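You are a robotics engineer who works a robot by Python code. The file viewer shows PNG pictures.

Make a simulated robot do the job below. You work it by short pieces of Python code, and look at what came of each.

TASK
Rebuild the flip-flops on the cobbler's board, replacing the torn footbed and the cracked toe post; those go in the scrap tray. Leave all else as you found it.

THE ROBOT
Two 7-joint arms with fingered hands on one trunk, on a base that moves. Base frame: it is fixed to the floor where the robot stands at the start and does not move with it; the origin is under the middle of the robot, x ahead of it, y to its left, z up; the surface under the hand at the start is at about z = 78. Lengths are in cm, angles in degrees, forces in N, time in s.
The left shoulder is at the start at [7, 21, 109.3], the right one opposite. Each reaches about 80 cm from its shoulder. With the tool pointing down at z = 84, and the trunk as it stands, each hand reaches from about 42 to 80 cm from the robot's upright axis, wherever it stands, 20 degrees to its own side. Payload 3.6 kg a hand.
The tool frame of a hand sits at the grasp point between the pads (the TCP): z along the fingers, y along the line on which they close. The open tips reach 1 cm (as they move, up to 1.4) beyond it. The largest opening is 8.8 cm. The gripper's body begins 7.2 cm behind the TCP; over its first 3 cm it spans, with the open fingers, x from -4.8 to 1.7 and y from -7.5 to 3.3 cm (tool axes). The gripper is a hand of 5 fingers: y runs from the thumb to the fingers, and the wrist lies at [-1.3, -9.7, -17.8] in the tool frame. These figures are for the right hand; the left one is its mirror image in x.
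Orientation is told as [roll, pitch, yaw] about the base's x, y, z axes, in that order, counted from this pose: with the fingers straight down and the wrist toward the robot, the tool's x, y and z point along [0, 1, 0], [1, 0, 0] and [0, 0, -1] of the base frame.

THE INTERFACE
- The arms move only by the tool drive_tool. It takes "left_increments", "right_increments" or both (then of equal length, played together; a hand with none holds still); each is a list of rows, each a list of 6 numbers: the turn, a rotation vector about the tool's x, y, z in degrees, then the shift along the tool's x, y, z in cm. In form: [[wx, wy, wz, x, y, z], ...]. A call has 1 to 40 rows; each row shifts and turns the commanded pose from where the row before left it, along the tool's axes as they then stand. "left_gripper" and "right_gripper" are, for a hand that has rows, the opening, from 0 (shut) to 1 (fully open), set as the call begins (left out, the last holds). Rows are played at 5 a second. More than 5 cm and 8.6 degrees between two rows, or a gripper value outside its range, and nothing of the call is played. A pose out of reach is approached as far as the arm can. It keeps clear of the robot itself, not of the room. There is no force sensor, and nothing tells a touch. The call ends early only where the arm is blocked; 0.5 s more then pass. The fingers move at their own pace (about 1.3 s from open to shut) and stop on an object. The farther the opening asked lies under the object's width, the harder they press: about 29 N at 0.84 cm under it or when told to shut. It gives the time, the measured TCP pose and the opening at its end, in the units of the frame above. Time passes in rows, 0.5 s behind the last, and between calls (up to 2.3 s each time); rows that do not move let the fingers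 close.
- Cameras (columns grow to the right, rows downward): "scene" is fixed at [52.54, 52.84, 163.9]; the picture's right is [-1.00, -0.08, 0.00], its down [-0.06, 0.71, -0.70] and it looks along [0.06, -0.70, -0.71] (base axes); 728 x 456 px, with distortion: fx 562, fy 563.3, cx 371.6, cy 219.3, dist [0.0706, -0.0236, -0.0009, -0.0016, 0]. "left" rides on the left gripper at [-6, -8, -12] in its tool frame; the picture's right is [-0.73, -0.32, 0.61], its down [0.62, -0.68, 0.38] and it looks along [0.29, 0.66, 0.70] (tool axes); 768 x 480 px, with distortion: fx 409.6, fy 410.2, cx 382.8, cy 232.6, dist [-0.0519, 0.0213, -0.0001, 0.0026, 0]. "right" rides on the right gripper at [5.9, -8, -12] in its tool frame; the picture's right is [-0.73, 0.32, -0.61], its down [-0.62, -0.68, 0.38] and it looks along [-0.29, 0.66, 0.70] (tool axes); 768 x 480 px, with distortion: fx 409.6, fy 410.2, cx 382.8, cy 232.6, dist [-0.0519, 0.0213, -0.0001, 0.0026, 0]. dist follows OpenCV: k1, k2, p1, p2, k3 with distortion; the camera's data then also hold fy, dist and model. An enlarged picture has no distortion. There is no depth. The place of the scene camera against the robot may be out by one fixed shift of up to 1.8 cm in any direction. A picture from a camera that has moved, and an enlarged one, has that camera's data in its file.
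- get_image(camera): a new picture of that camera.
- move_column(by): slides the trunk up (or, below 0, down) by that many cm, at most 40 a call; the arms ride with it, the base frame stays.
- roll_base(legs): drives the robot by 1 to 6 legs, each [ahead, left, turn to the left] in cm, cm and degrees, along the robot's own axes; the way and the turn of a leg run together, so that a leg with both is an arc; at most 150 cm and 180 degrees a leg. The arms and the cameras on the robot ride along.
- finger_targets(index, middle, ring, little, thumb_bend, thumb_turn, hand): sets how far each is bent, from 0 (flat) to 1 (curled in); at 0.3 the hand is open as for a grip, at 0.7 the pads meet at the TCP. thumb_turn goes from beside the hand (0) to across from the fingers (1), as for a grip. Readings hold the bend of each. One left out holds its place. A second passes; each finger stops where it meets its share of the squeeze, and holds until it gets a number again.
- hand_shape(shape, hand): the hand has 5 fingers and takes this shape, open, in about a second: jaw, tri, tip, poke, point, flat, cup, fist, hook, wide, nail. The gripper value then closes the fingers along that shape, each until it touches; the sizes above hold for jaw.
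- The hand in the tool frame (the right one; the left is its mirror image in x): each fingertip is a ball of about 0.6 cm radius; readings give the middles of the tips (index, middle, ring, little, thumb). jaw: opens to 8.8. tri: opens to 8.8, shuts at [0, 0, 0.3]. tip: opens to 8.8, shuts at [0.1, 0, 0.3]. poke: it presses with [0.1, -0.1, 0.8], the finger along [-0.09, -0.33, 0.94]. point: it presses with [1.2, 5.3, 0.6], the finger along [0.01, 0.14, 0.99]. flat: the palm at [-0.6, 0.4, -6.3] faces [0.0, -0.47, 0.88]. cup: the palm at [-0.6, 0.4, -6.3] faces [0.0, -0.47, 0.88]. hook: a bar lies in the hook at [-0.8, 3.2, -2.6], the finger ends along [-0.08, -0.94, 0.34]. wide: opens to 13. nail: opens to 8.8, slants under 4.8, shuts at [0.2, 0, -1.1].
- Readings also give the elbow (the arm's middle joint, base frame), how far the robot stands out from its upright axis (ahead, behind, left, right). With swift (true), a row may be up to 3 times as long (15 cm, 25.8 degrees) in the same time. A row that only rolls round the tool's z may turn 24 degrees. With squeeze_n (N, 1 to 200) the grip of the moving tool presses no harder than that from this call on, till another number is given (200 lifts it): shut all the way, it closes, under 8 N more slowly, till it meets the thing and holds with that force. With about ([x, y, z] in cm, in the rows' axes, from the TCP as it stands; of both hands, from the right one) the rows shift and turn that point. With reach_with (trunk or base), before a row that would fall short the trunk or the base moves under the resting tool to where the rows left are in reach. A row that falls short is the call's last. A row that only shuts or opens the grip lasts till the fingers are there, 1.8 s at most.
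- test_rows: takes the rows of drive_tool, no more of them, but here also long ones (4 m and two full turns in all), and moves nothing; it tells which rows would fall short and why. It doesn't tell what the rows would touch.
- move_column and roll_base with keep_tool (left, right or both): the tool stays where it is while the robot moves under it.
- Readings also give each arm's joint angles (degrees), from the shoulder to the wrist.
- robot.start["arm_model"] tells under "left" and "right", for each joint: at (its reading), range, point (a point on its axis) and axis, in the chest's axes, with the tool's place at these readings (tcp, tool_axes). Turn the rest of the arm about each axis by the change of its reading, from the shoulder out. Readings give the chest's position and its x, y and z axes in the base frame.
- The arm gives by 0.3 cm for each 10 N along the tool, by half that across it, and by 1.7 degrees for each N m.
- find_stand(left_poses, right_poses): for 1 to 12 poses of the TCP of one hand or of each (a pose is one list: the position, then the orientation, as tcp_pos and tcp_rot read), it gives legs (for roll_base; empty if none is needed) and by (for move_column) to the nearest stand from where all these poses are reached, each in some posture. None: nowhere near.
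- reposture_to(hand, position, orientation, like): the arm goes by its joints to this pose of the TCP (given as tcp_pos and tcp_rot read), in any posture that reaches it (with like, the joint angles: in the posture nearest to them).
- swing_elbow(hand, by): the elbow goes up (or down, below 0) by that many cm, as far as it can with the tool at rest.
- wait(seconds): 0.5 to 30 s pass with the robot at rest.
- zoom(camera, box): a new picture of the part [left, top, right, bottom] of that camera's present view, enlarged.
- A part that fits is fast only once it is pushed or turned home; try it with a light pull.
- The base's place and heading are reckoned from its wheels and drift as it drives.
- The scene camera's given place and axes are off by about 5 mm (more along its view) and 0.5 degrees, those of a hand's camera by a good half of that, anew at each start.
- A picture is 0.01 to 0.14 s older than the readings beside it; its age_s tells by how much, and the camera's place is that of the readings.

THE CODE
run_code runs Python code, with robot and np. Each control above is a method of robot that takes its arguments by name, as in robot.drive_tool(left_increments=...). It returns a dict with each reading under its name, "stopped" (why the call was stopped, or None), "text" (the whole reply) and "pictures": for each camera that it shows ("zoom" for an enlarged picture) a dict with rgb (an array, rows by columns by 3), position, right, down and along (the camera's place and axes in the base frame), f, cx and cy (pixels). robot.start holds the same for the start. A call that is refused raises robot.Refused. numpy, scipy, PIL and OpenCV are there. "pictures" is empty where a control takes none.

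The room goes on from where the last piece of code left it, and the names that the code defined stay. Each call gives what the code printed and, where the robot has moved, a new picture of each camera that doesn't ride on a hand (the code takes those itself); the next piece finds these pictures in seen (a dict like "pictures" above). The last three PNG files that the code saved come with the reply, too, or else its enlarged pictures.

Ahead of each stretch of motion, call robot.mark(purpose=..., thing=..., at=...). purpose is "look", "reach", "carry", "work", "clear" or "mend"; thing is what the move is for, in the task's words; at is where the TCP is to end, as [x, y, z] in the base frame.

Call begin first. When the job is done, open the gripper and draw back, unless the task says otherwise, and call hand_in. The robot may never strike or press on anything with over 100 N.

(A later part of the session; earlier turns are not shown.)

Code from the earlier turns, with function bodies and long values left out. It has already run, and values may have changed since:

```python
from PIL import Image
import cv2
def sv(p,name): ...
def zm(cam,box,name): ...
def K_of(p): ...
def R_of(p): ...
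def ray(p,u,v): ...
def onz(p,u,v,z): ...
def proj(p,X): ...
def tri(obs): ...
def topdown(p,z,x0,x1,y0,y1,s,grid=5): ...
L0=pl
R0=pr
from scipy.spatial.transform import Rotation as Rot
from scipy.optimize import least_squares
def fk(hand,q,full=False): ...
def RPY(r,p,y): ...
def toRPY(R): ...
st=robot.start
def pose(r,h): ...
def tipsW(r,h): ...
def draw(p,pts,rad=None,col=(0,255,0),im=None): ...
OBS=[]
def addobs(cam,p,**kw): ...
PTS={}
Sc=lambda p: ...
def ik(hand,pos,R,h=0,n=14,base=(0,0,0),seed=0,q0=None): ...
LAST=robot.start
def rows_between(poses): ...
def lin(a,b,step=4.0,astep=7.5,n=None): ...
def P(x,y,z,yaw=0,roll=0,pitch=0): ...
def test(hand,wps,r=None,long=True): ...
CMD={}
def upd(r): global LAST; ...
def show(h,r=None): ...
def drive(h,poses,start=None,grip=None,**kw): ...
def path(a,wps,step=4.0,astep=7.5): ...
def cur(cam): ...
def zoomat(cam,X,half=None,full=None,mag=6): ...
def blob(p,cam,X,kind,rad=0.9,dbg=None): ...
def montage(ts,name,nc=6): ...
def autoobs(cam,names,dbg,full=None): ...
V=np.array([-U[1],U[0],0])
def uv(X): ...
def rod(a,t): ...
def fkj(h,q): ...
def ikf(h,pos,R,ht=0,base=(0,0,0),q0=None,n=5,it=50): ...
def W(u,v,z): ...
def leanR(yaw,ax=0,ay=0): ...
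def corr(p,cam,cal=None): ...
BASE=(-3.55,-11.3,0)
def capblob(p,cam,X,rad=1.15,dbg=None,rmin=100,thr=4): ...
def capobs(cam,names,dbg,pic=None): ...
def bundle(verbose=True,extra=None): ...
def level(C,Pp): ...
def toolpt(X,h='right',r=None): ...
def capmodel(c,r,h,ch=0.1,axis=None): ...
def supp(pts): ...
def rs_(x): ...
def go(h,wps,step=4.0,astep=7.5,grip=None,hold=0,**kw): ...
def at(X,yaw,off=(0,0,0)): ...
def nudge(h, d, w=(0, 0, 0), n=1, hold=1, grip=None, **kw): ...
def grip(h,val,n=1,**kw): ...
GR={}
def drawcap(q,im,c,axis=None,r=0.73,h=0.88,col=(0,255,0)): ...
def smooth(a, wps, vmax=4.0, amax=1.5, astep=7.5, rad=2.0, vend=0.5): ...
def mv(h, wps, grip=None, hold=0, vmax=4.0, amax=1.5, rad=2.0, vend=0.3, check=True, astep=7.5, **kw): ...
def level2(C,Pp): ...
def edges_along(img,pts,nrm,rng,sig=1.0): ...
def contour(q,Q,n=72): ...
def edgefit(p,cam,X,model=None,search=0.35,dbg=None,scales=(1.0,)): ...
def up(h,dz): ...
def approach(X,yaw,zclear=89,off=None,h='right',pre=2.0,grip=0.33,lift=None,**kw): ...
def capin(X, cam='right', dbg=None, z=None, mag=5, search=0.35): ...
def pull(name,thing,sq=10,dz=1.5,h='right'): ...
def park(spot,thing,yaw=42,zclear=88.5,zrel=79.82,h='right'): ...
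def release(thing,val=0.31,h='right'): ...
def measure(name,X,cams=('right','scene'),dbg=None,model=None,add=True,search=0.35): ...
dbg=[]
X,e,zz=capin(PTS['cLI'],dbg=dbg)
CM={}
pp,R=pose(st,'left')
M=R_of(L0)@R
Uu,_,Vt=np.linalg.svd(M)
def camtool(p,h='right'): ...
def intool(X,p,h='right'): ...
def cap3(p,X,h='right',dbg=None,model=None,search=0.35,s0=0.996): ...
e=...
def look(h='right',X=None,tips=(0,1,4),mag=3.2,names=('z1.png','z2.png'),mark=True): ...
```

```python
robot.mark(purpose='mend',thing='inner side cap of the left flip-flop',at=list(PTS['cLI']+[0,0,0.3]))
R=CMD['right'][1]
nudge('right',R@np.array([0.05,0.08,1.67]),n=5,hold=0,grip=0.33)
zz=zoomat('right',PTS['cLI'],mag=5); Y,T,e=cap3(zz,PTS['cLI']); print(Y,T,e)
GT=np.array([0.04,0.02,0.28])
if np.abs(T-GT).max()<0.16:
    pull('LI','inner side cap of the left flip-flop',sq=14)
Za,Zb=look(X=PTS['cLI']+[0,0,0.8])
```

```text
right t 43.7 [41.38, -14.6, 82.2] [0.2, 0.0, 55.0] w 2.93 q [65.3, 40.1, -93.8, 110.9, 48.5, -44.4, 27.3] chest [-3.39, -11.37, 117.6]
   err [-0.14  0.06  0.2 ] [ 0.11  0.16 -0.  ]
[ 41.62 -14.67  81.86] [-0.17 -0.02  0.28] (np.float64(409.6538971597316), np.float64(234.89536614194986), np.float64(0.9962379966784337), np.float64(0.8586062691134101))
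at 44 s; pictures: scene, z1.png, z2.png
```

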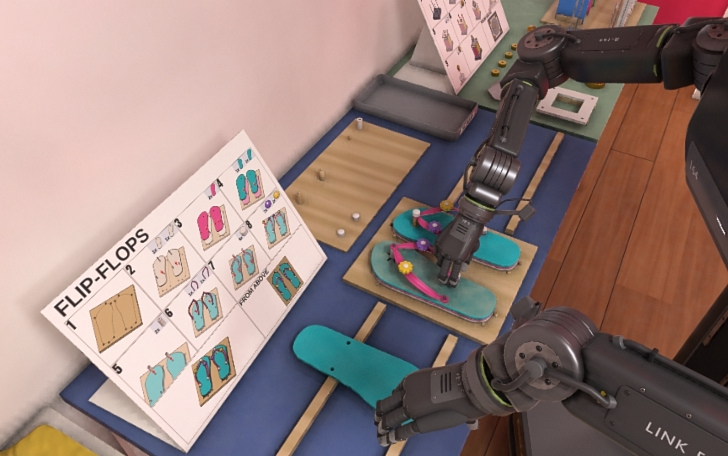

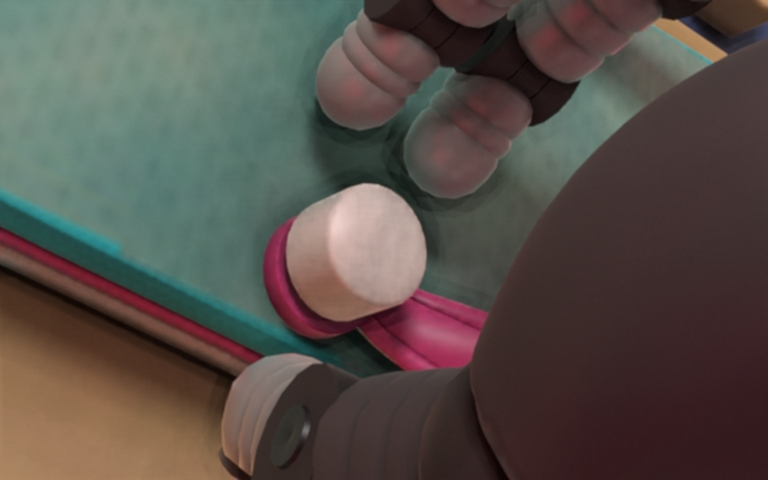

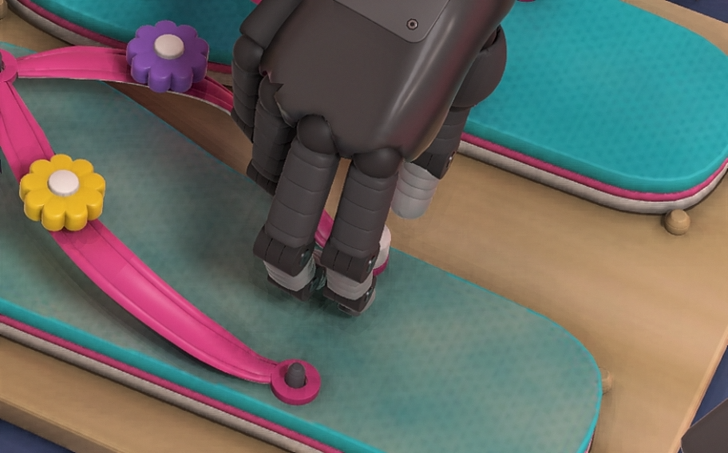

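```python
def centre(X,tol=0.13,GT=GT,h='right',model=None,tries=2):
    for i in range(tries+1):
        zz=zoomat(h,X,mag=5); Y,T,e=cap3(zz,X,h,model=model); print('   in tool',T,'world',Y,np.round(e,3))
        if np.abs(T-GT).max()<tol or i==tries: return T
        nudge(h,CMD[h][1]@(T-GT),n=1,hold=0)
T=centre(PTS['cLI'],tries=1)
pull('LI','inner side cap of the left flip-flop',sq=14)
Za,Zb=look(X=PTS['cLI']+[0,0,0.8])
```

```text
in tool [-0.17 -0.02  0.28] world [ 41.62 -14.67  81.86] [409.65 234.9    1.     0.86]
right t 44.1 [41.46, -14.75, 82.18] [0.2, 0.0, 55.0] w 2.93 q [65.3, 40.0, -93.9, 110.6, 48.6, -44.2, 27.1] chest [-3.39, -11.37, 117.6]
   err [-0.21  0.06  0.18] [ 0.11  0.16 -0.  ]
   in tool [-0.06 -0.05  0.19] world [ 41.64 -14.8   81.86] [413.38 252.61   1.     0.87]
right t 45.8 [41.56, -14.74, 82.11] [0.1, 0.0, 55.0] w 0.67 q [65.3, 40.0, -93.9, 110.6, 48.7, -44.2, 27.0] chest [-3.37, -11.38, 117.6]
   err [-0.11  0.07  0.11] [ 0.06  0.08 -0.  ]
   tips [[0.81, 0.76, 0.3], [-0.69, 0.84, 0.29], [-2.03, -0.6, -4.96], [-2.98, -0.72, -5.38], [0.03, -0.99, 0.21]]
right t 47.0 [41.45, -14.72, 83.72] [0.1, 0.0, 55.0] w 0.65 q [66.8, 40.9, -93.1, 112.6, 50.2, -45.8, 27.1] chest [-3.4, -11.37, 117.6]
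   err [-0.22  0.09  0.22] [ 0.06  0.08 -0.  ]
   tips [[0.81, 0.76, 0.3], [-0.69, 0.84, 0.29], [-2.15, -0.51, -5.41], [-2.95, -0.62, -6.0], [0.03, -0.99, 0.21]]
at 47 s; pictures: scene, z1.png, z2.png
```

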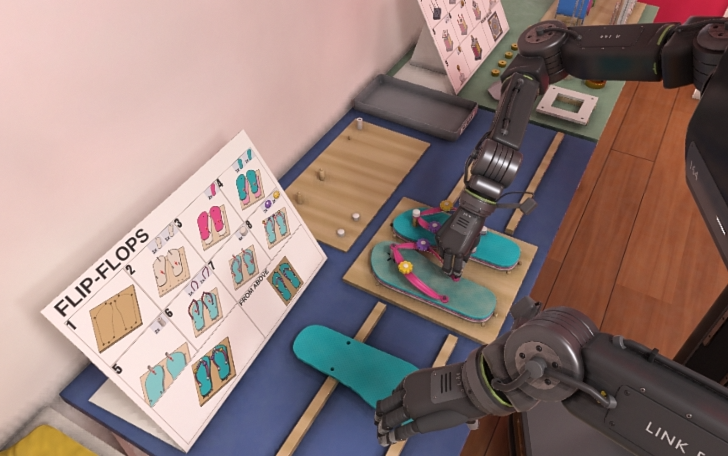

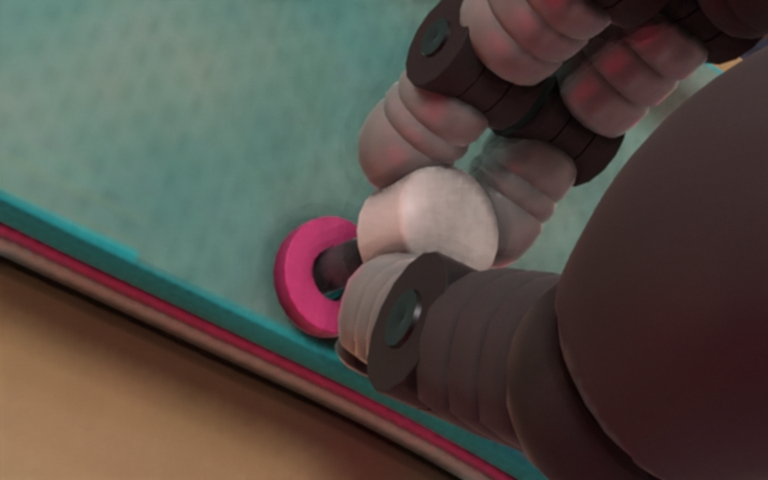

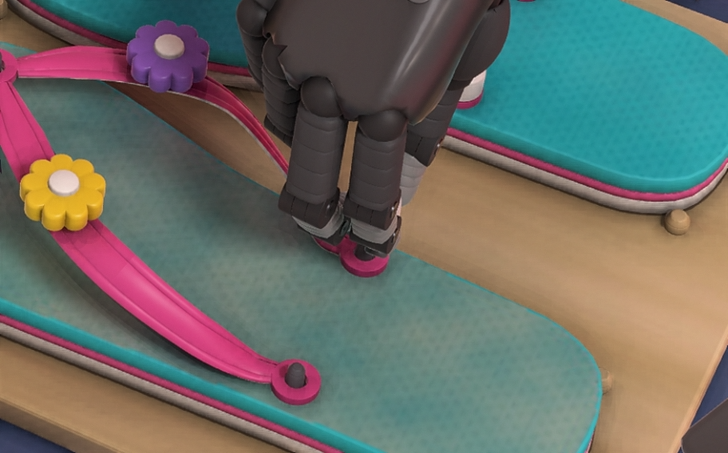

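```python
spotC=W(69.5,-7.5,79.22)
park(spotC,'inner side cap of the left flip-flop',zrel=79.65)
zb=zoomat('right',spotC,mag=5); sv(zb,'z2.png')
release('inner side cap of the left flip-flop')
dbg=[]; measure('cC',spotC,dbg=dbg,search=0.6); montage(dbg,'z1.png',2)
ZW=zm('scene',[365,215,505,320],'z3.png')
```

```text
right t 50.1 [60.25, -35.99, 79.59] [0.1, -0.1, 42.2] w 0.53 q [65.0, 39.4, -82.7, 57.4, 100.5, -39.6, -36.5] chest [-3.36, -11.38, 117.3]
   err [ 0.12 -0.27 -0.06] [ 0.14 -0.01  0.2 ]
   tips [[0.81, 0.76, 0.3], [-0.69, 0.75, 0.27], [-2.19, -0.38, -5.53], [-3.1, -0.51, -5.88], [0.03, -0.99, 0.21]]
right t 52.0 [60.37, -36.04, 79.5] [0.2, -0.1, 42.2] w 2.35 q [65.0, 39.3, -82.8, 57.4, 100.4, -39.6, -36.4] chest [-3.32, -11.39, 117.3]
   err [ 0.24 -0.32 -0.15] [0.22 0.06 0.2 ]
   tips [[0.66, 1.27, 0.19], [-0.83, 1.43, 0.09], [-2.16, -0.57, -5.01], [-2.99, -0.69, -5.34], [0.09, -0.78, -0.08]]
    right [437.1  249.98   1.     0.48] [ 60.55 -35.83  79.22]
    scene [351.89 228.2    1.01   0.58] [ 60.71 -35.73  79.22]
   tri [ 60.7  -35.84  79.08] [0.03, 0.03]
at 52 s; pictures: scene, z2.png, z1.png, z3.png
```

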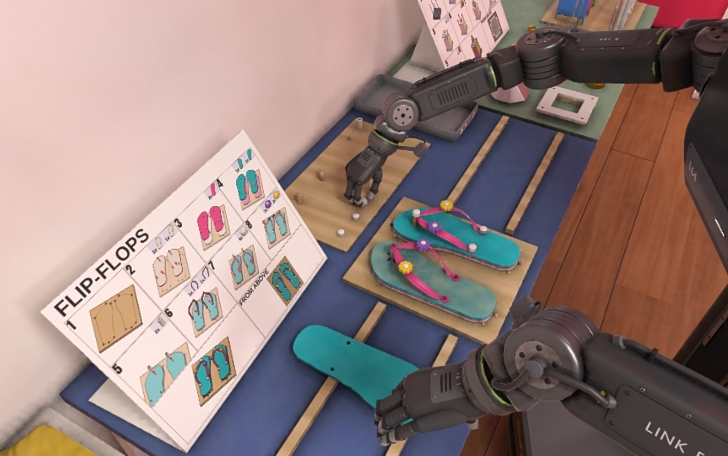

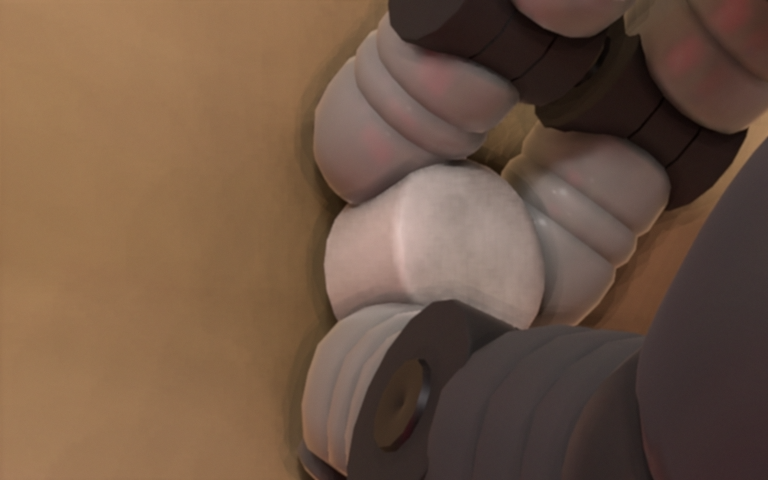

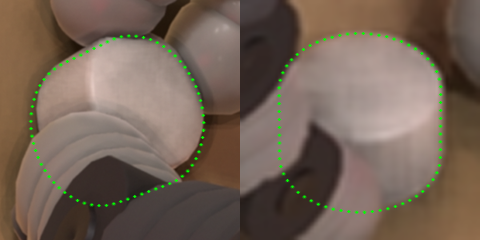

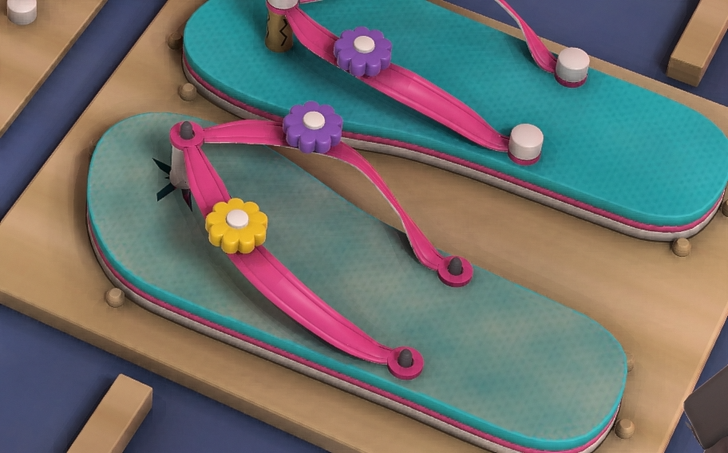

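```python
mid=(PTS['Ly']+PTS['Lp'])/2; d=PTS['Ly']-PTS['Lp']; yawS=np.degrees(np.arctan2(d[1],d[0])); print(mid,yawS,np.linalg.norm(d))
robot.mark(purpose='reach',thing='strap of the left flip-flop',at=[mid[0],mid[1],85])
p,R=pose(LAST,'right')
mv('right',[(p+[0,0,7],R),P(54,-25,90.5,54),P(mid[0],mid[1],90,yawS)],rad=2.5,vend=0.25)
upd(robot.hand_shape(shape='wide',hand='right')); print(LAST['right_fingertips'],LAST['right_grip_width'])
R4=cur('right'); sv(R4,'r.png')
dbg=[]; n0=len(OBS)
for n in ('Ly','Lp'):
    z=zoomat('right',PTS[n]); u_=blob(z,'right',PTS[n],'white',dbg=dbg); print(n,onz(corr(z,'right'),*u_,PTS[n][2]),PTS[n])
montage(dbg,'z1.png')
```

```text
[ 49.47 -16.13  85.45] 62.410361616442415 6.560593166495969
right t 54.9 [49.61, -15.93, 89.97] [-0.2, 0.0, 62.2] w 2.71 q [77.8, 37.3, -90.5, 96.6, 80.9, -46.1, -3.0] chest [-3.35, -11.34, 117.33]
   err [ 0.14  0.2  -0.03] [-0.09 -0.18 -0.21]
[[0.48, 6.91, -1.13], [-0.85, 6.99, -0.91], [-2.45, 6.57, -1.08], [-4.03, 5.75, -2.37], [-0.15, -6.89, -1.09]] 12.77
Ly [ 50.96 -13.36  85.45] [ 50.99 -13.22  85.45]
Lp [ 47.95 -19.12  85.45] [ 47.95 -19.03  85.45]
at 56 s; pictures: scene, r.png, z1.png
```

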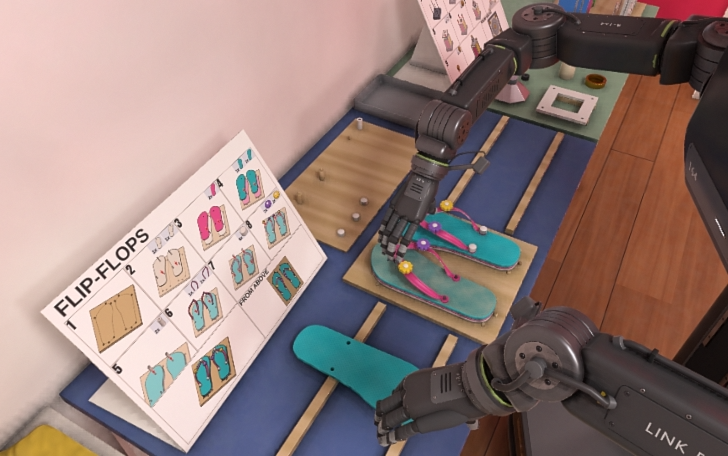

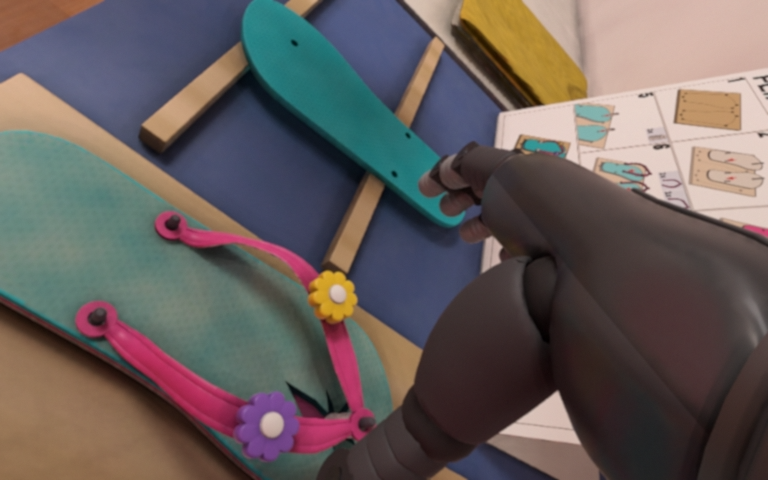

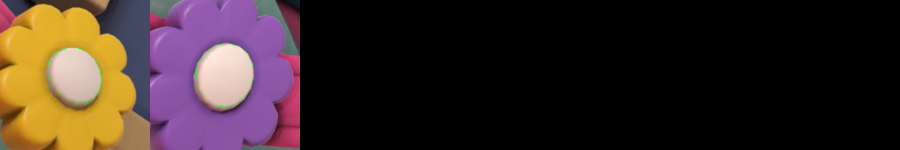

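```python
PINS={n:PTS['c'+n].copy() for n in ('LT','LO','LI')}
Zh={n:zoomat('right',PINS[n],mag=6) for n in PINS}
Zf={n:zoomat('right',PTS[n],mag=5) for n in ('Ly','Lp')}
montage([cv2.resize(Zh[n]['rgb'][:,144:624],(300,300)) for n in PINS]+[cv2.resize(Zf[n]['rgb'][:,144:624],(300,300)) for n in Zf],'z3.png',3)
g=at([mid[0],mid[1]-0.05,87.0],yawS,(-0.15,0,0))
mv('right',[g],grip=0.815,vmax=1.2,hold=1)
print(LAST['right_fingertips'],LAST['right_grip_width'])
sv(cur('right'),'z1.png'); sv(zoomat('scene',mid+[0,0,1],mag=5),'z2.png')
```

```text
right t 57.4 [48.91, -15.95, 86.99] [-0.1, -0.1, 62.2] w 10.41 q [75.4, 37.0, -92.9, 95.9, 78.3, -42.5, -2.6] chest [-3.33, -11.32, 117.48]
   err [-0.43  0.16 -0.01] [ 0.04 -0.14 -0.21]
[[0.53, 5.79, -0.28], [-0.84, 5.89, -0.1], [-2.26, 5.85, -0.54], [-3.59, 5.72, -2.23], [-0.03, -5.84, -0.32]] 10.41
at 57 s; pictures: scene, z3.png, z1.png, z2.png
```

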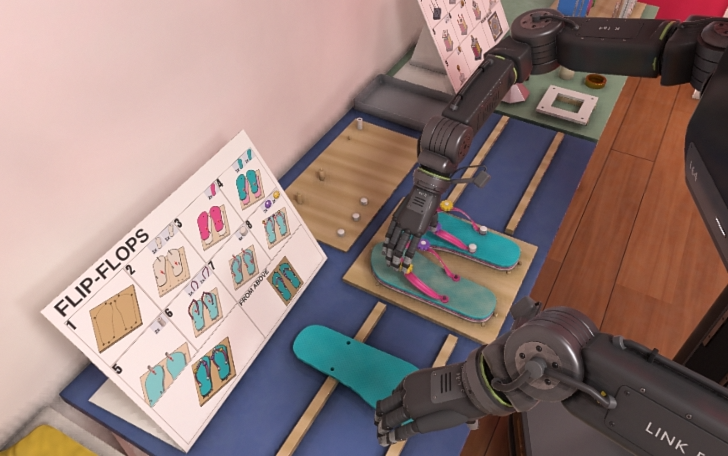

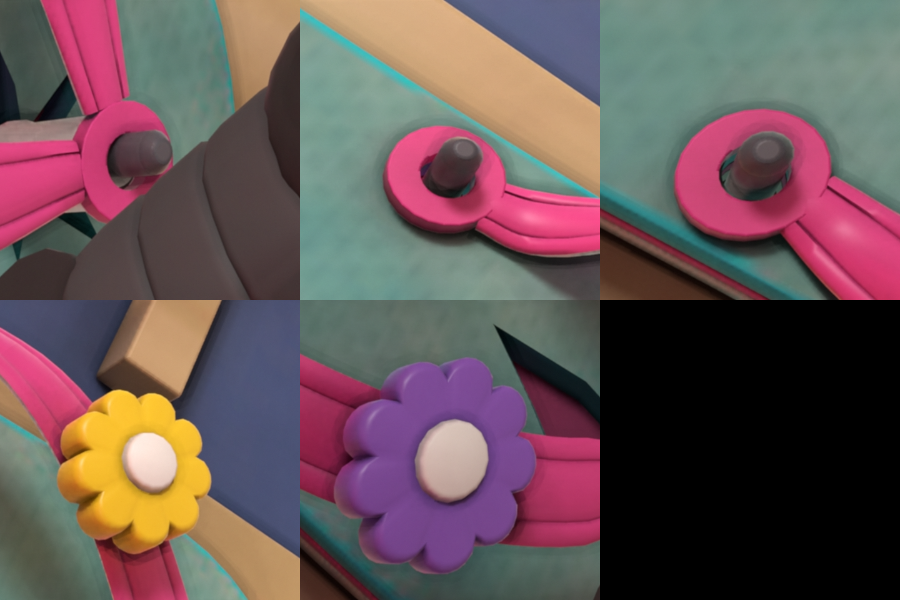

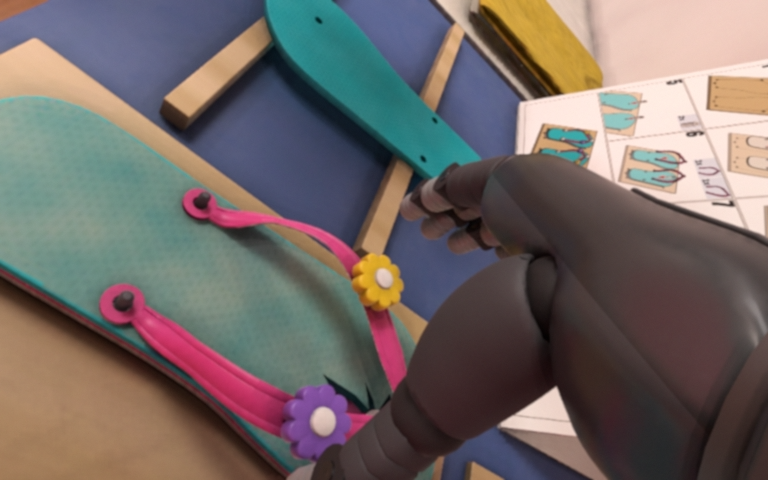

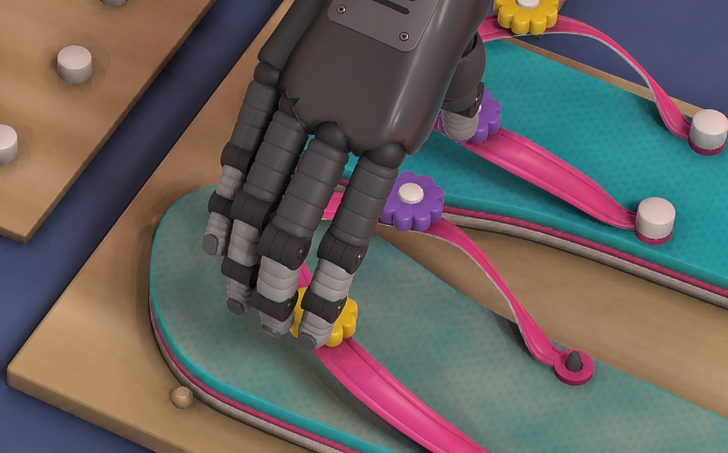

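```python
def locate(h,obs):
    # camera position from rays to known points (orientation as read); returns true TCP pose estimate
    A=np.zeros((3,3));b=np.zeros(3);L=[]
    for z,u,v,X in obs:
        o,d=ray(corr(z,h),u,v); Mx=(np.eye(3)-np.outer(d,d))/np.linalg.norm(X-o)**2; A+=Mx; b+=Mx@(X-o); L.append((o,d,X))
    s=np.linalg.solve(A,b); res=[round(float(np.linalg.norm(np.cross(X-o-s,d))),3) for o,d,X in L]
    p,R=camtool(obs[0][0],h); return p+s,R,s,res
def spots(h,names,dbg=None):
    out=[]
    for n in names:
        z=zoomat(h,PTS[n]); u_=blob(z,h,PTS[n],'hole' if n[0]=='h' else 'white',dbg=dbg); out.append((z,u_[0],u_[1],PTS[n]))
    return out
for n in ('Ly','Lp'):
    pass
dbg=[]; ob=spots('right',['Ly','Lp','hT','hA','hB'],dbg); montage(dbg,'z1.png')
p,R,s,res=locate('right',ob); print(p,s,res); p2,R,s,res=locate('right',ob[:2]); print(p2,s,res,'cmd',CMD['right'][0])
print((PTS['Ly']-p2)@R,(PTS['Lp']-p2)@R)
# flower height from its outline in the fixed camera
z=zoomat('scene',PTS['Ry'],mag=12); im=z['rgb'].copy()
drawcap(Sc(z),im,PTS['Ry']-[0,0,0.55],r=1.38,h=0.8); Image.fromarray(im).save('z2.png')
def mv(h,wps,grip=None,hold=0,vmax=4.0,amax=1.5,rad=2.0,vend=0.3,check=True,astep=7.5,filt=0.3,**kw):
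    a=CMD.get(h) or pose(LAST,h); ps=smooth(a,wps,vmax,amax,astep,rad,vend); ps+=[ps[-1]]*hold
    if check:
        t=robot.test_rows(**{h+'_increments':rows_between([a]+ps)})['text'].split('\n')[0]
        if 'every row' not in t and 'reach_with' not in kw: raise RuntimeError(t)
    r=drive(h,ps,start=a,grip=grip,**kw)
    if filt:
        pm,Rm=pose(LAST,h); pc,Rc=camtool(cur(h),h); e=(pm+pc)/2-CMD[h][0]
        w=(Rot.from_matrix(Rm@CMD[h][1].T).as_rotvec()+Rot.from_matrix(Rc@CMD[h][1].T).as_rotvec())/2
        print('   cam err',pc-CMD[h][0])
        if np.linalg.norm(e)<0.7: CMD[h]=(CMD[h][0]+filt*e,Rot.from_rotvec(filt*w).as_matrix()@CMD[h][1])
    return r
def cp(h): return CMD.get(h) or pose(LAST,h)
```

```text
[ 49.14 -15.69  86.78] [ 0.13  0.23 -0.17] [0.089, 0.037, 0.173, 0.567, 0.105]
[ 49.   -15.73  87.05] [-0.01  0.19  0.1 ] [0.003, 0.002] cmd [ 49.34 -16.11  87.  ]
[-0.58  3.15  1.6 ] [-0.6  -3.41  1.61]
at 57 s; pictures: z1.png, z2.png
```

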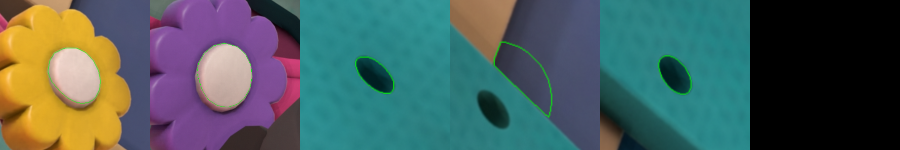

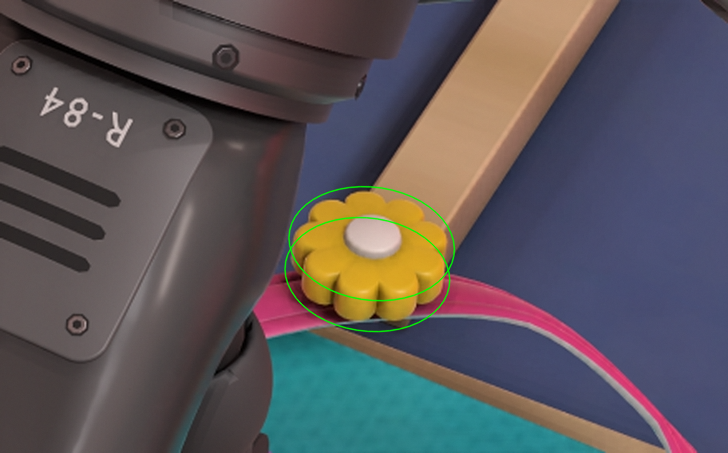

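```python
CMD['right']=(p2,CMD['right'][1]); R=CMD['right'][1]
mv('right',[(p2+R@np.array([-0.45,-0.13,0.7]),R),(p2+R@np.array([-0.45,-0.13,2.05]),R)],vmax=0.7,rad=0.4,filt=0)
dbg=[]; ob=spots('right',['Ly','Lp'],dbg); p3,R,s,res=locate('right',ob); print(p3,res,(PTS['Ly']-p3)@R,(PTS['Lp']-p3)@R,LAST['right_fingertips'])
montage(dbg,'z3.png'); sv(cur('right'),'z1.png'); sv(zoomat('scene',mid,mag=5),'z2.png')
```

```text
right t 58.6 [49.4, -16.3, 85.03] [-0.1, -0.1, 62.2] w 10.58 q [73.3, 36.4, -93.2, 93.2, 78.5, -40.8, -5.1] chest [-3.32, -11.32, 117.48]
   err [ 0.06 -0.24  0.03] [ 0.04 -0.14 -0.21]
[ 49.42 -16.11  85.13] [0.004, 0.003] [-0.04  3.29 -0.32] [-0.06 -3.27 -0.31] [[0.53, 5.79, -0.28], [-0.91, 5.84, -0.22], [-2.26, 5.85, -0.54], [-3.59, 5.72, -2.23], [0.01, -5.9, -0.37]]
at 59 s; pictures: scene, z3.png, z1.png, z2.png
```

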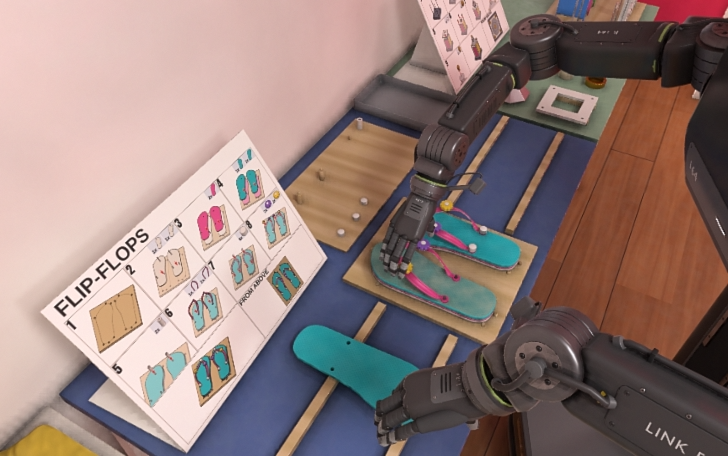

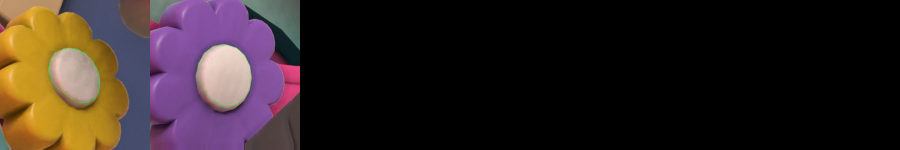

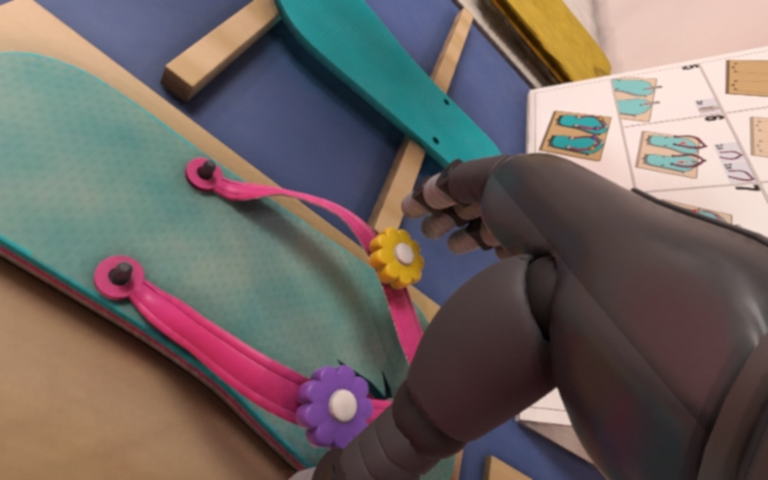

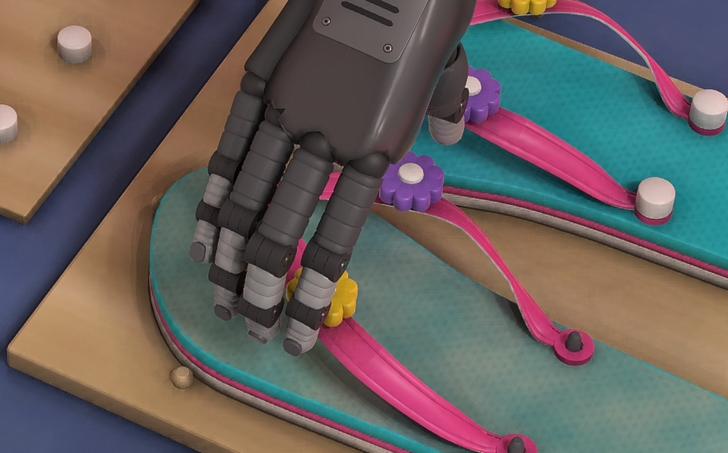

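```python
robot.mark(purpose='work',thing='strap of the left flip-flop',at=[49.4,-16.1,87.5])
ob0=ob
grip('right',0.6,squeeze_n=8)
def flowers_in(h,names=('Ly','Lp'),T=None):
    # flower buttons in the tool frame from their known spacing, taken as level in the tool
    full=cur(h); a,R=camtool(full,h); rays=[]
    for n,t in zip(names,T):
        X=a+R@np.array(t); z=zoomat(h,X,full=full); u_=blob(z,h,X,'white'); o,d=ray(corr(z,h),*u_); rays.append(((o-a)@R,d@R))
    D=np.linalg.norm(PTS[names[0]]-PTS[names[1]])
    f=lambda zz:[o+d*(zz-o[2])/d[2] for o,d in rays]
    s=least_squares(lambda x:np.linalg.norm(f(x[0])[0]-f(x[0])[1])-D,[T[0][2]]); return np.array(f(s.x[0]))
TF=np.array([[-0.04,3.29,-0.32],[-0.06,-3.27,-0.31]])
print(flowers_in('right',T=TF))
GR['Ls']=dict(r=LAST,cmd=CMD['right'],full=cur('right'),LO=zoomat('right',PINS['LO']),LI=zoomat('right',PINS['LI']),sc=zm('scene',[365,215,505,320],'z4.png'))
nudge('right',[0,0,0.5],n=2,hold=0); print(flowers_in('right',T=TF),LAST['right_fingertips'])
sv(cur('right'),'z1.png'); z=zm('scene',[365,215,505,320],'z2.png')
```

```text
right t 60.5 [49.42, -16.31, 85.18] [-0.1, 0.0, 62.2] w 8.7 q [73.4, 36.4, -93.2, 93.2, 78.5, -40.9, -5.0] chest [-3.36, -11.31, 117.49]
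   err [ 0.08 -0.25  0.18] [-0.05 -0.09 -0.21]
   tips [[0.44, 4.99, 0.21], [-0.89, 4.73, 0.32], [-2.29, 4.22, 0.02], [-3.54, 4.2, -1.28], [-0.03, -4.87, 0.19]]
[[-0.2   3.57  0.17]
 [-0.15 -2.99  0.17]]
right t 61.7 [49.39, -16.34, 85.46] [-0.2, 0.0, 62.2] w 8.45 q [73.6, 36.6, -93.0, 93.6, 78.6, -41.2, -4.8] chest [-3.32, -11.31, 117.48]
   err [ 0.05 -0.28 -0.04] [-0.09 -0.18 -0.21]
[[-0.17  3.56  0.21]
 [-0.05 -3.    0.21]] [[0.44, 4.99, 0.21], [-0.89, 4.73, 0.32], [-2.29, 4.22, 0.02], [-3.54, 4.2, -1.28], [-0.03, -4.87, 0.19]]
at 62 s; pictures: scene, z4.png, z1.png, z2.png
```

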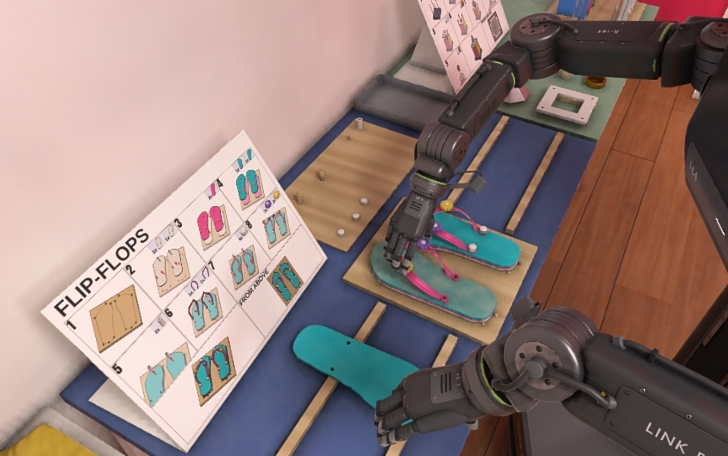

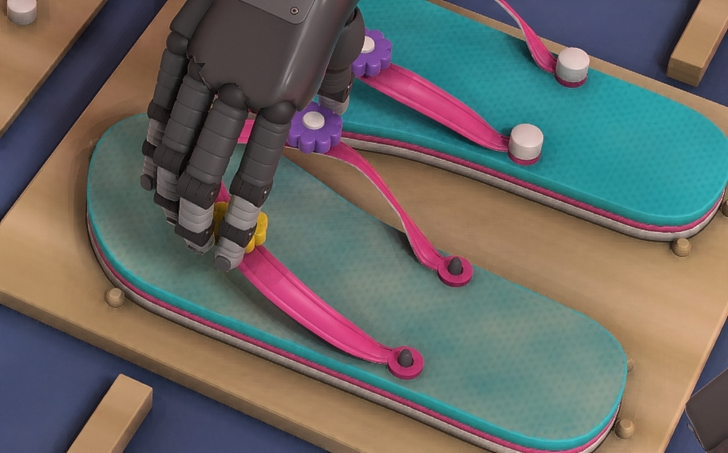

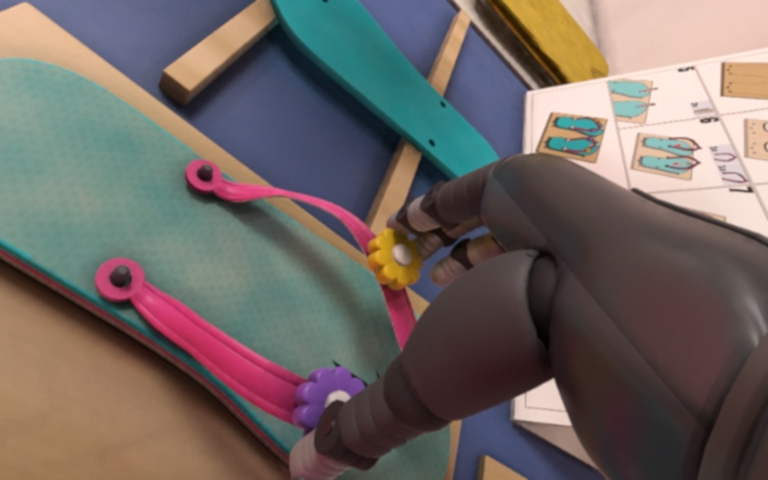

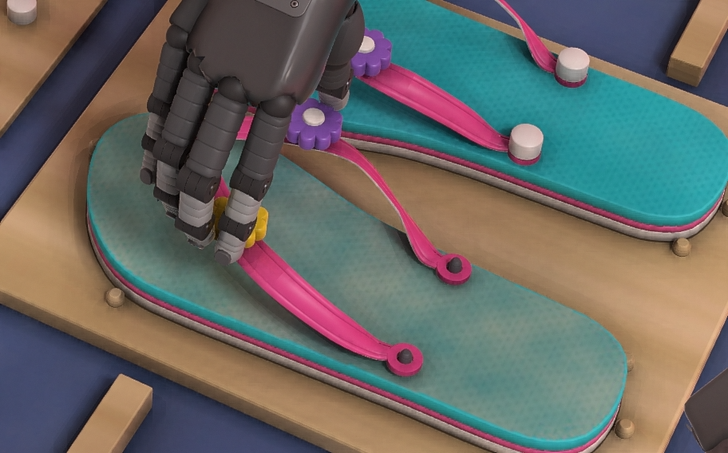

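```python
nudge('right',[0,0,2.2],n=4,hold=0)
def disc(c,r=0.75,h=0.3,axis=None): return capmodel(c,r,h,0.0,axis)
dbg=[]; EY={}
for n in ('LO','LI'):
    X=np.r_[PINS[n][:2],81.15]
    Y0,T0,e0=cap3(GR['Ls'][n],X,dbg=dbg,model=disc,s0=1.0)
    z=zoomat('right',X+[0,0,2.7]); Y,T,e=cap3(z,X+[0,0,2.7],dbg=dbg,model=disc,s0=1.0); print(n,Y0,T0,np.round(e0,3),'|',Y,T,np.round(e,3)); EY[n]=z
montage(dbg,'z1.png',4)
ZW=zm('scene',[365,215,505,320],'z2.png')
def Tm(p): T=np.eye(4);T[:3,:3]=p[1];T[:3,3]=p[0];return T
def Pm(T): return (T[:3,3].copy(),T[:3,:3].copy())
def rot_about(pt,axis,deg):
    Rr=rod(np.array(axis)/np.linalg.norm(axis),np.radians(deg));T=np.eye(4);T[:3,:3]=Rr;T[:3,3]=pt-Rr@pt;return T
def trans(d): T=np.eye(4);T[:3,3]=d;return T
def parkT(toe,sa,sb,to_uv,dyaw=0,drop=2.16):
    ax=sa-sb; ax[2]=0; ax/=np.linalg.norm(ax)
    if ax@V<0: ax=-ax
    d=toe-sb; L=np.linalg.norm(d[:2]-ax[:2]*(d@ax)); tilt=np.degrees(np.arctan2(d[2],L)-np.arcsin((d[2]-drop)/np.hypot(L,d[2])))
    T=rot_about(toe,[0,0,1],dyaw)@rot_about(toe,ax,tilt); return trans(W(*to_uv,78.76+0.13)-toe)@T,tilt
toe=np.r_[PINS['LT'][:2],83.66]; sa=np.r_[PINS['LO'][:2],81.0]; sb=np.r_[PINS['LI'][:2],81.0]
for dy in (0,-10,-20):
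    Tp,tilt=parkT(toe,sa,sb,(70,-24),dy); g=Pm(Tp@Tm(GR['Ls']['cmd']))
    print(dy,tilt,uv(g[0]),toRPY(g[1]),[uv((Tp@np.r_[x,1])[:3]) for x in (toe,sa,sb)],ikf('right',g[0],g[1],8,BASE)[0])
```

```text
right t 65.5 [49.55, -16.51, 87.68] [-0.2, -0.1, 62.2] w 7.9 q [75.5, 37.3, -91.7, 95.0, 80.0, -43.6, -4.5] chest [-3.32, -11.32, 117.48]
   err [ 0.21 -0.45 -0.02] [-0.   -0.22 -0.21]
LO [43.65 -9.72 81.07] [8.11 3.08 3.94] [357.8  301.09   1.     0.74] | [43.86 -9.69 83.46] [8.21 3.24 4.14] [399.37 287.79   0.98   0.23]
LI [ 41.51 -14.79  81.  ] [ 7.64 -2.4   4.01] [367.55 294.82   0.99   0.78] | [ 41.72 -15.    83.76] [ 7.63 -2.46  3.84] [420.03 301.83   1.     0.21]
0 9.659706581384384 [ 65.37 -22.93  81.04] [ 9.63  0.76 62.47] [array([ 70.  , -24.  ,  78.89]), array([ 56.97, -19.41,  78.39]), array([ 57.1 , -24.94,  78.39])] 18.96075888567144
-10 9.659706581384384 [ 65.62 -22.14  81.04] [ 9.63  0.76 52.47] [array([ 70.  , -24.  ,  78.89]), array([ 57.96, -17.22,  78.39]), array([ 57.14, -22.69,  78.39])] 27.998534429593633
-20 9.659706581384384 [ 66.01 -21.41  81.04] [ 9.63  0.76 42.47] [array([ 70.  , -24.  ,  78.89]), array([ 59.32, -15.23,  78.39]), array([ 57.56, -20.48,  78.39])] 36.60797275180891
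at 66 s; pictures: scene, z1.png, z2.png
```

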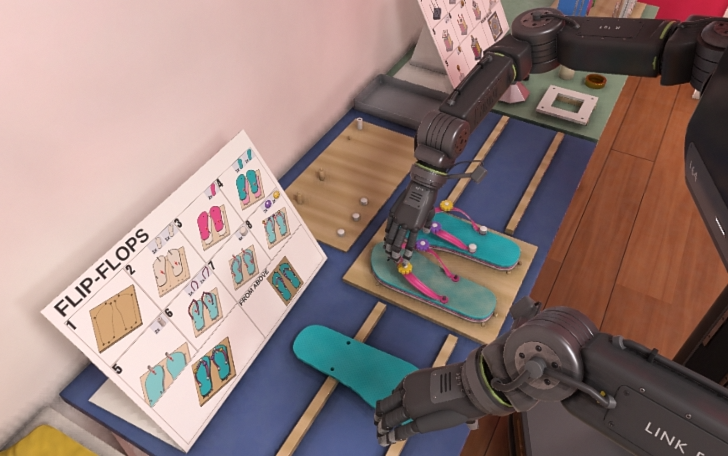

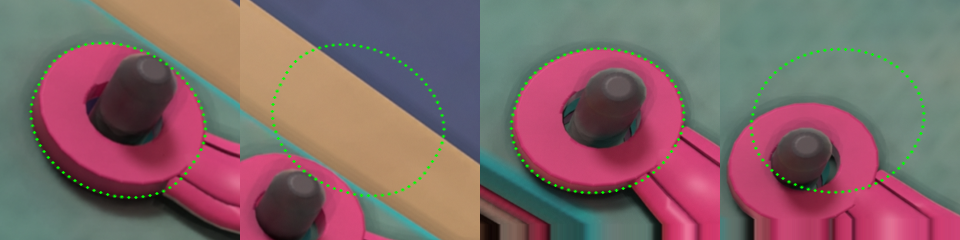

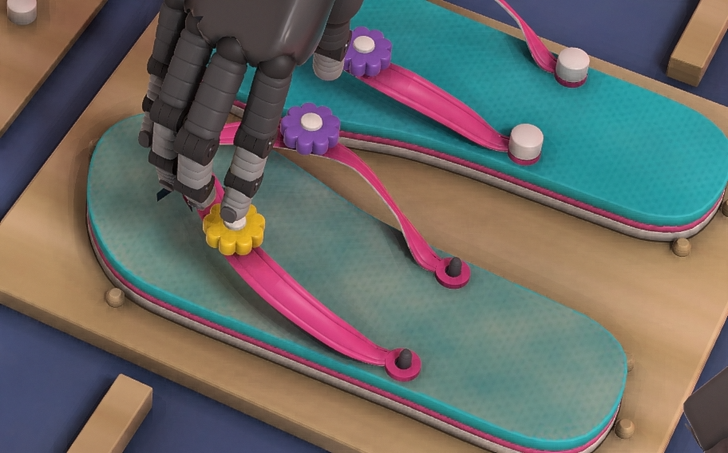

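```python
dbg=[]
for n in ('LO','LI'):
    X=np.r_[PINS[n][:2],81.15]; ob=[]
    for cam in ('right','scene'):
        z=zoomat(cam,X); e=edgefit(z,cam,X,dbg=dbg,model=disc); ob.append((corr(z,cam),e[0],e[1])); print(n,cam,np.round(e,3),onz(*ob[-1],81.15))
    print(tri(ob))
    e=edgefit(GR['Ls']['sc'],'scene',X,model=disc); print('before',onz(Sc(GR['Ls']['sc']),e[0],e[1],81.15))
montage(dbg,'z1.png',4)
sv(cur('right'),'z2.png')
sv({'rgb':cv2.resize(GR['Ls']['full']['rgb'][150:480,250:550],None,fx=2,fy=2,interpolation=cv2.INTER_CUBIC)},'z3.png')
print(LAST['right_fingertips'],LAST['right_bend'],GR['Ls']['r']['right_bend'])
```

```text
LO right [404.97 258.76   0.99   0.74] [43.79 -9.69 81.15]
LO scene [366.13 229.55   1.     0.78] [43.75 -9.58 81.15]
(array([43.77, -9.64, 81.08]), [0.03, 0.03])
before [43.64 -9.72 81.15]
LI right [411.09 254.71   0.99   0.76] [ 41.64 -14.75  81.15]
LI scene [364.04 227.39   0.99   0.77] [ 41.57 -14.66  81.15]
(array([ 41.6 , -14.72,  81.08]), [0.04, 0.04])
before [ 41.45 -14.77  81.15]
[[0.52, 4.41, 0.35], [-0.87, 4.54, 0.33], [-2.29, 4.53, 0.07], [-3.5, 4.18, -1.3], [-0.02, -4.55, 0.26]] [0.34, 0.35, 0.35, 0.38, 0.35, 0.98] [0.31, 0.33, 0.38, 0.39, 0.31, 0.97]
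at 66 s; pictures: z1.png, z2.png, z3.png
```

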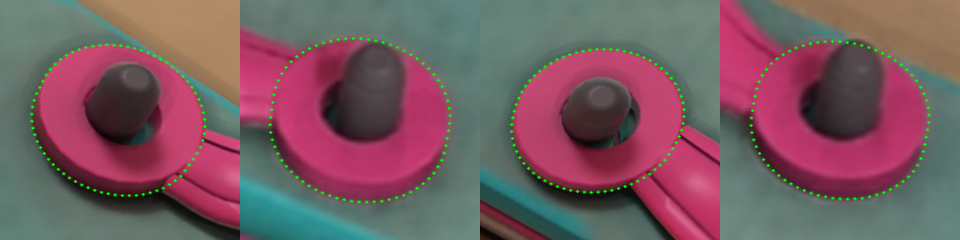

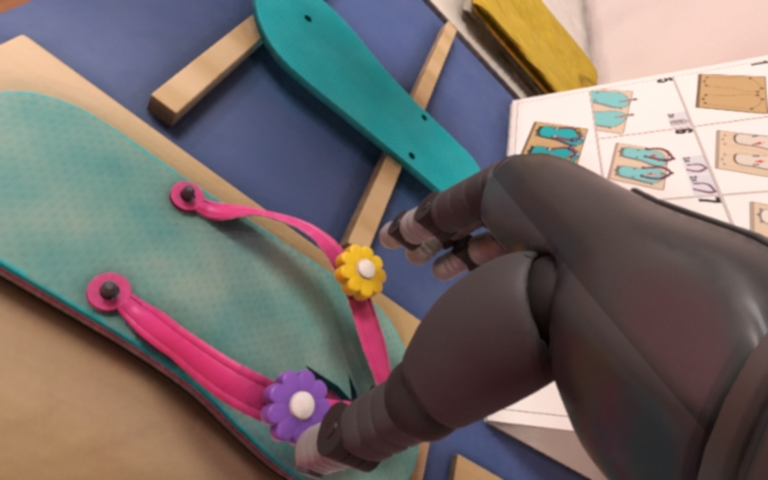

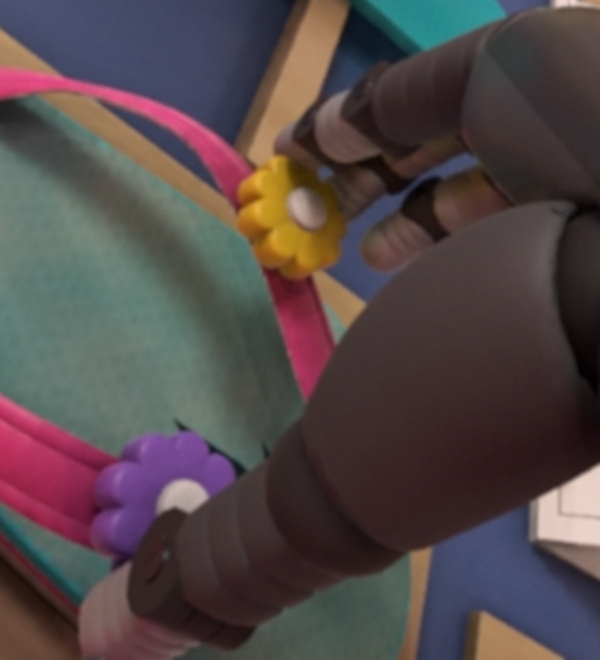

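```python
def scene_spot(n):
    z=zoomat('scene',PTS[n]); u_=blob(z,'scene',PTS[n],'white'); return onz(Sc(z),*u_,PTS[n][2])
TFg=np.array([[-0.15,3.28,-0.56],[-0.15,-3.28,-0.56]])
T=flowers_in('right',T=np.array([[-0.1,3.5,2.3],[-0.1,-3.1,2.3]])); print(T)
robot.mark(purpose='mend',thing='strap of the left flip-flop',at=[49.5,-16.05,84.9])
grip('right',0.8)
T=flowers_in('right',T=T); print(T)
p,R=CMD['right']; d=T.mean(0)-TFg.mean(0); print(d)
mv('right',[(p+R@(d*[1,1,0.4]),R),(p+R@d,R)],vmax=0.8,rad=0.4,filt=0)
T=flowers_in('right',T=TFg); print(T,LAST['right_fingertips'])
sv(cur('right'),'z1.png'); sv(zoomat('scene',mid,mag=6),'z2.png')
```

```text
[[ 0.14  3.43  2.24]
 [ 0.11 -3.13  2.24]]
right t 71.2 [49.53, -16.49, 87.68] [-0.1, -0.1, 62.2] w 9.86 q [75.5, 37.3, -91.7, 95.0, 80.0, -43.6, -4.5] chest [-3.33, -11.32, 117.48]
   err [ 0.19 -0.43 -0.02] [ 0.04 -0.14 -0.21]
   tips [[0.53, 5.41, -0.04], [-0.91, 5.81, -0.08], [-2.32, 5.87, -0.45], [-3.63, 5.56, -2.12], [0.01, -5.94, -0.27]]
[[ 0.11  3.42  2.23]
 [ 0.08 -3.14  2.23]]
[0.25 0.14 2.79]
right t 72.6 [49.19, -16.12, 84.94] [-0.2, -0.1, 62.2] w 9.86 q [72.6, 36.5, -92.5, 93.6, 77.6, -41.1, -4.6] chest [-3.33, -11.32, 117.48]
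   err [ 0.   -0.3   0.03] [-0.   -0.22 -0.21]
[[-0.36  3.54 -0.21]
 [-0.42 -3.02 -0.21]] [[0.48, 5.43, -0.05], [-0.91, 5.81, -0.08], [-2.32, 5.87, -0.45], [-3.63, 5.56, -2.12], [0.01, -5.94, -0.27]]
at 73 s; pictures: scene, z1.png, z2.png
```

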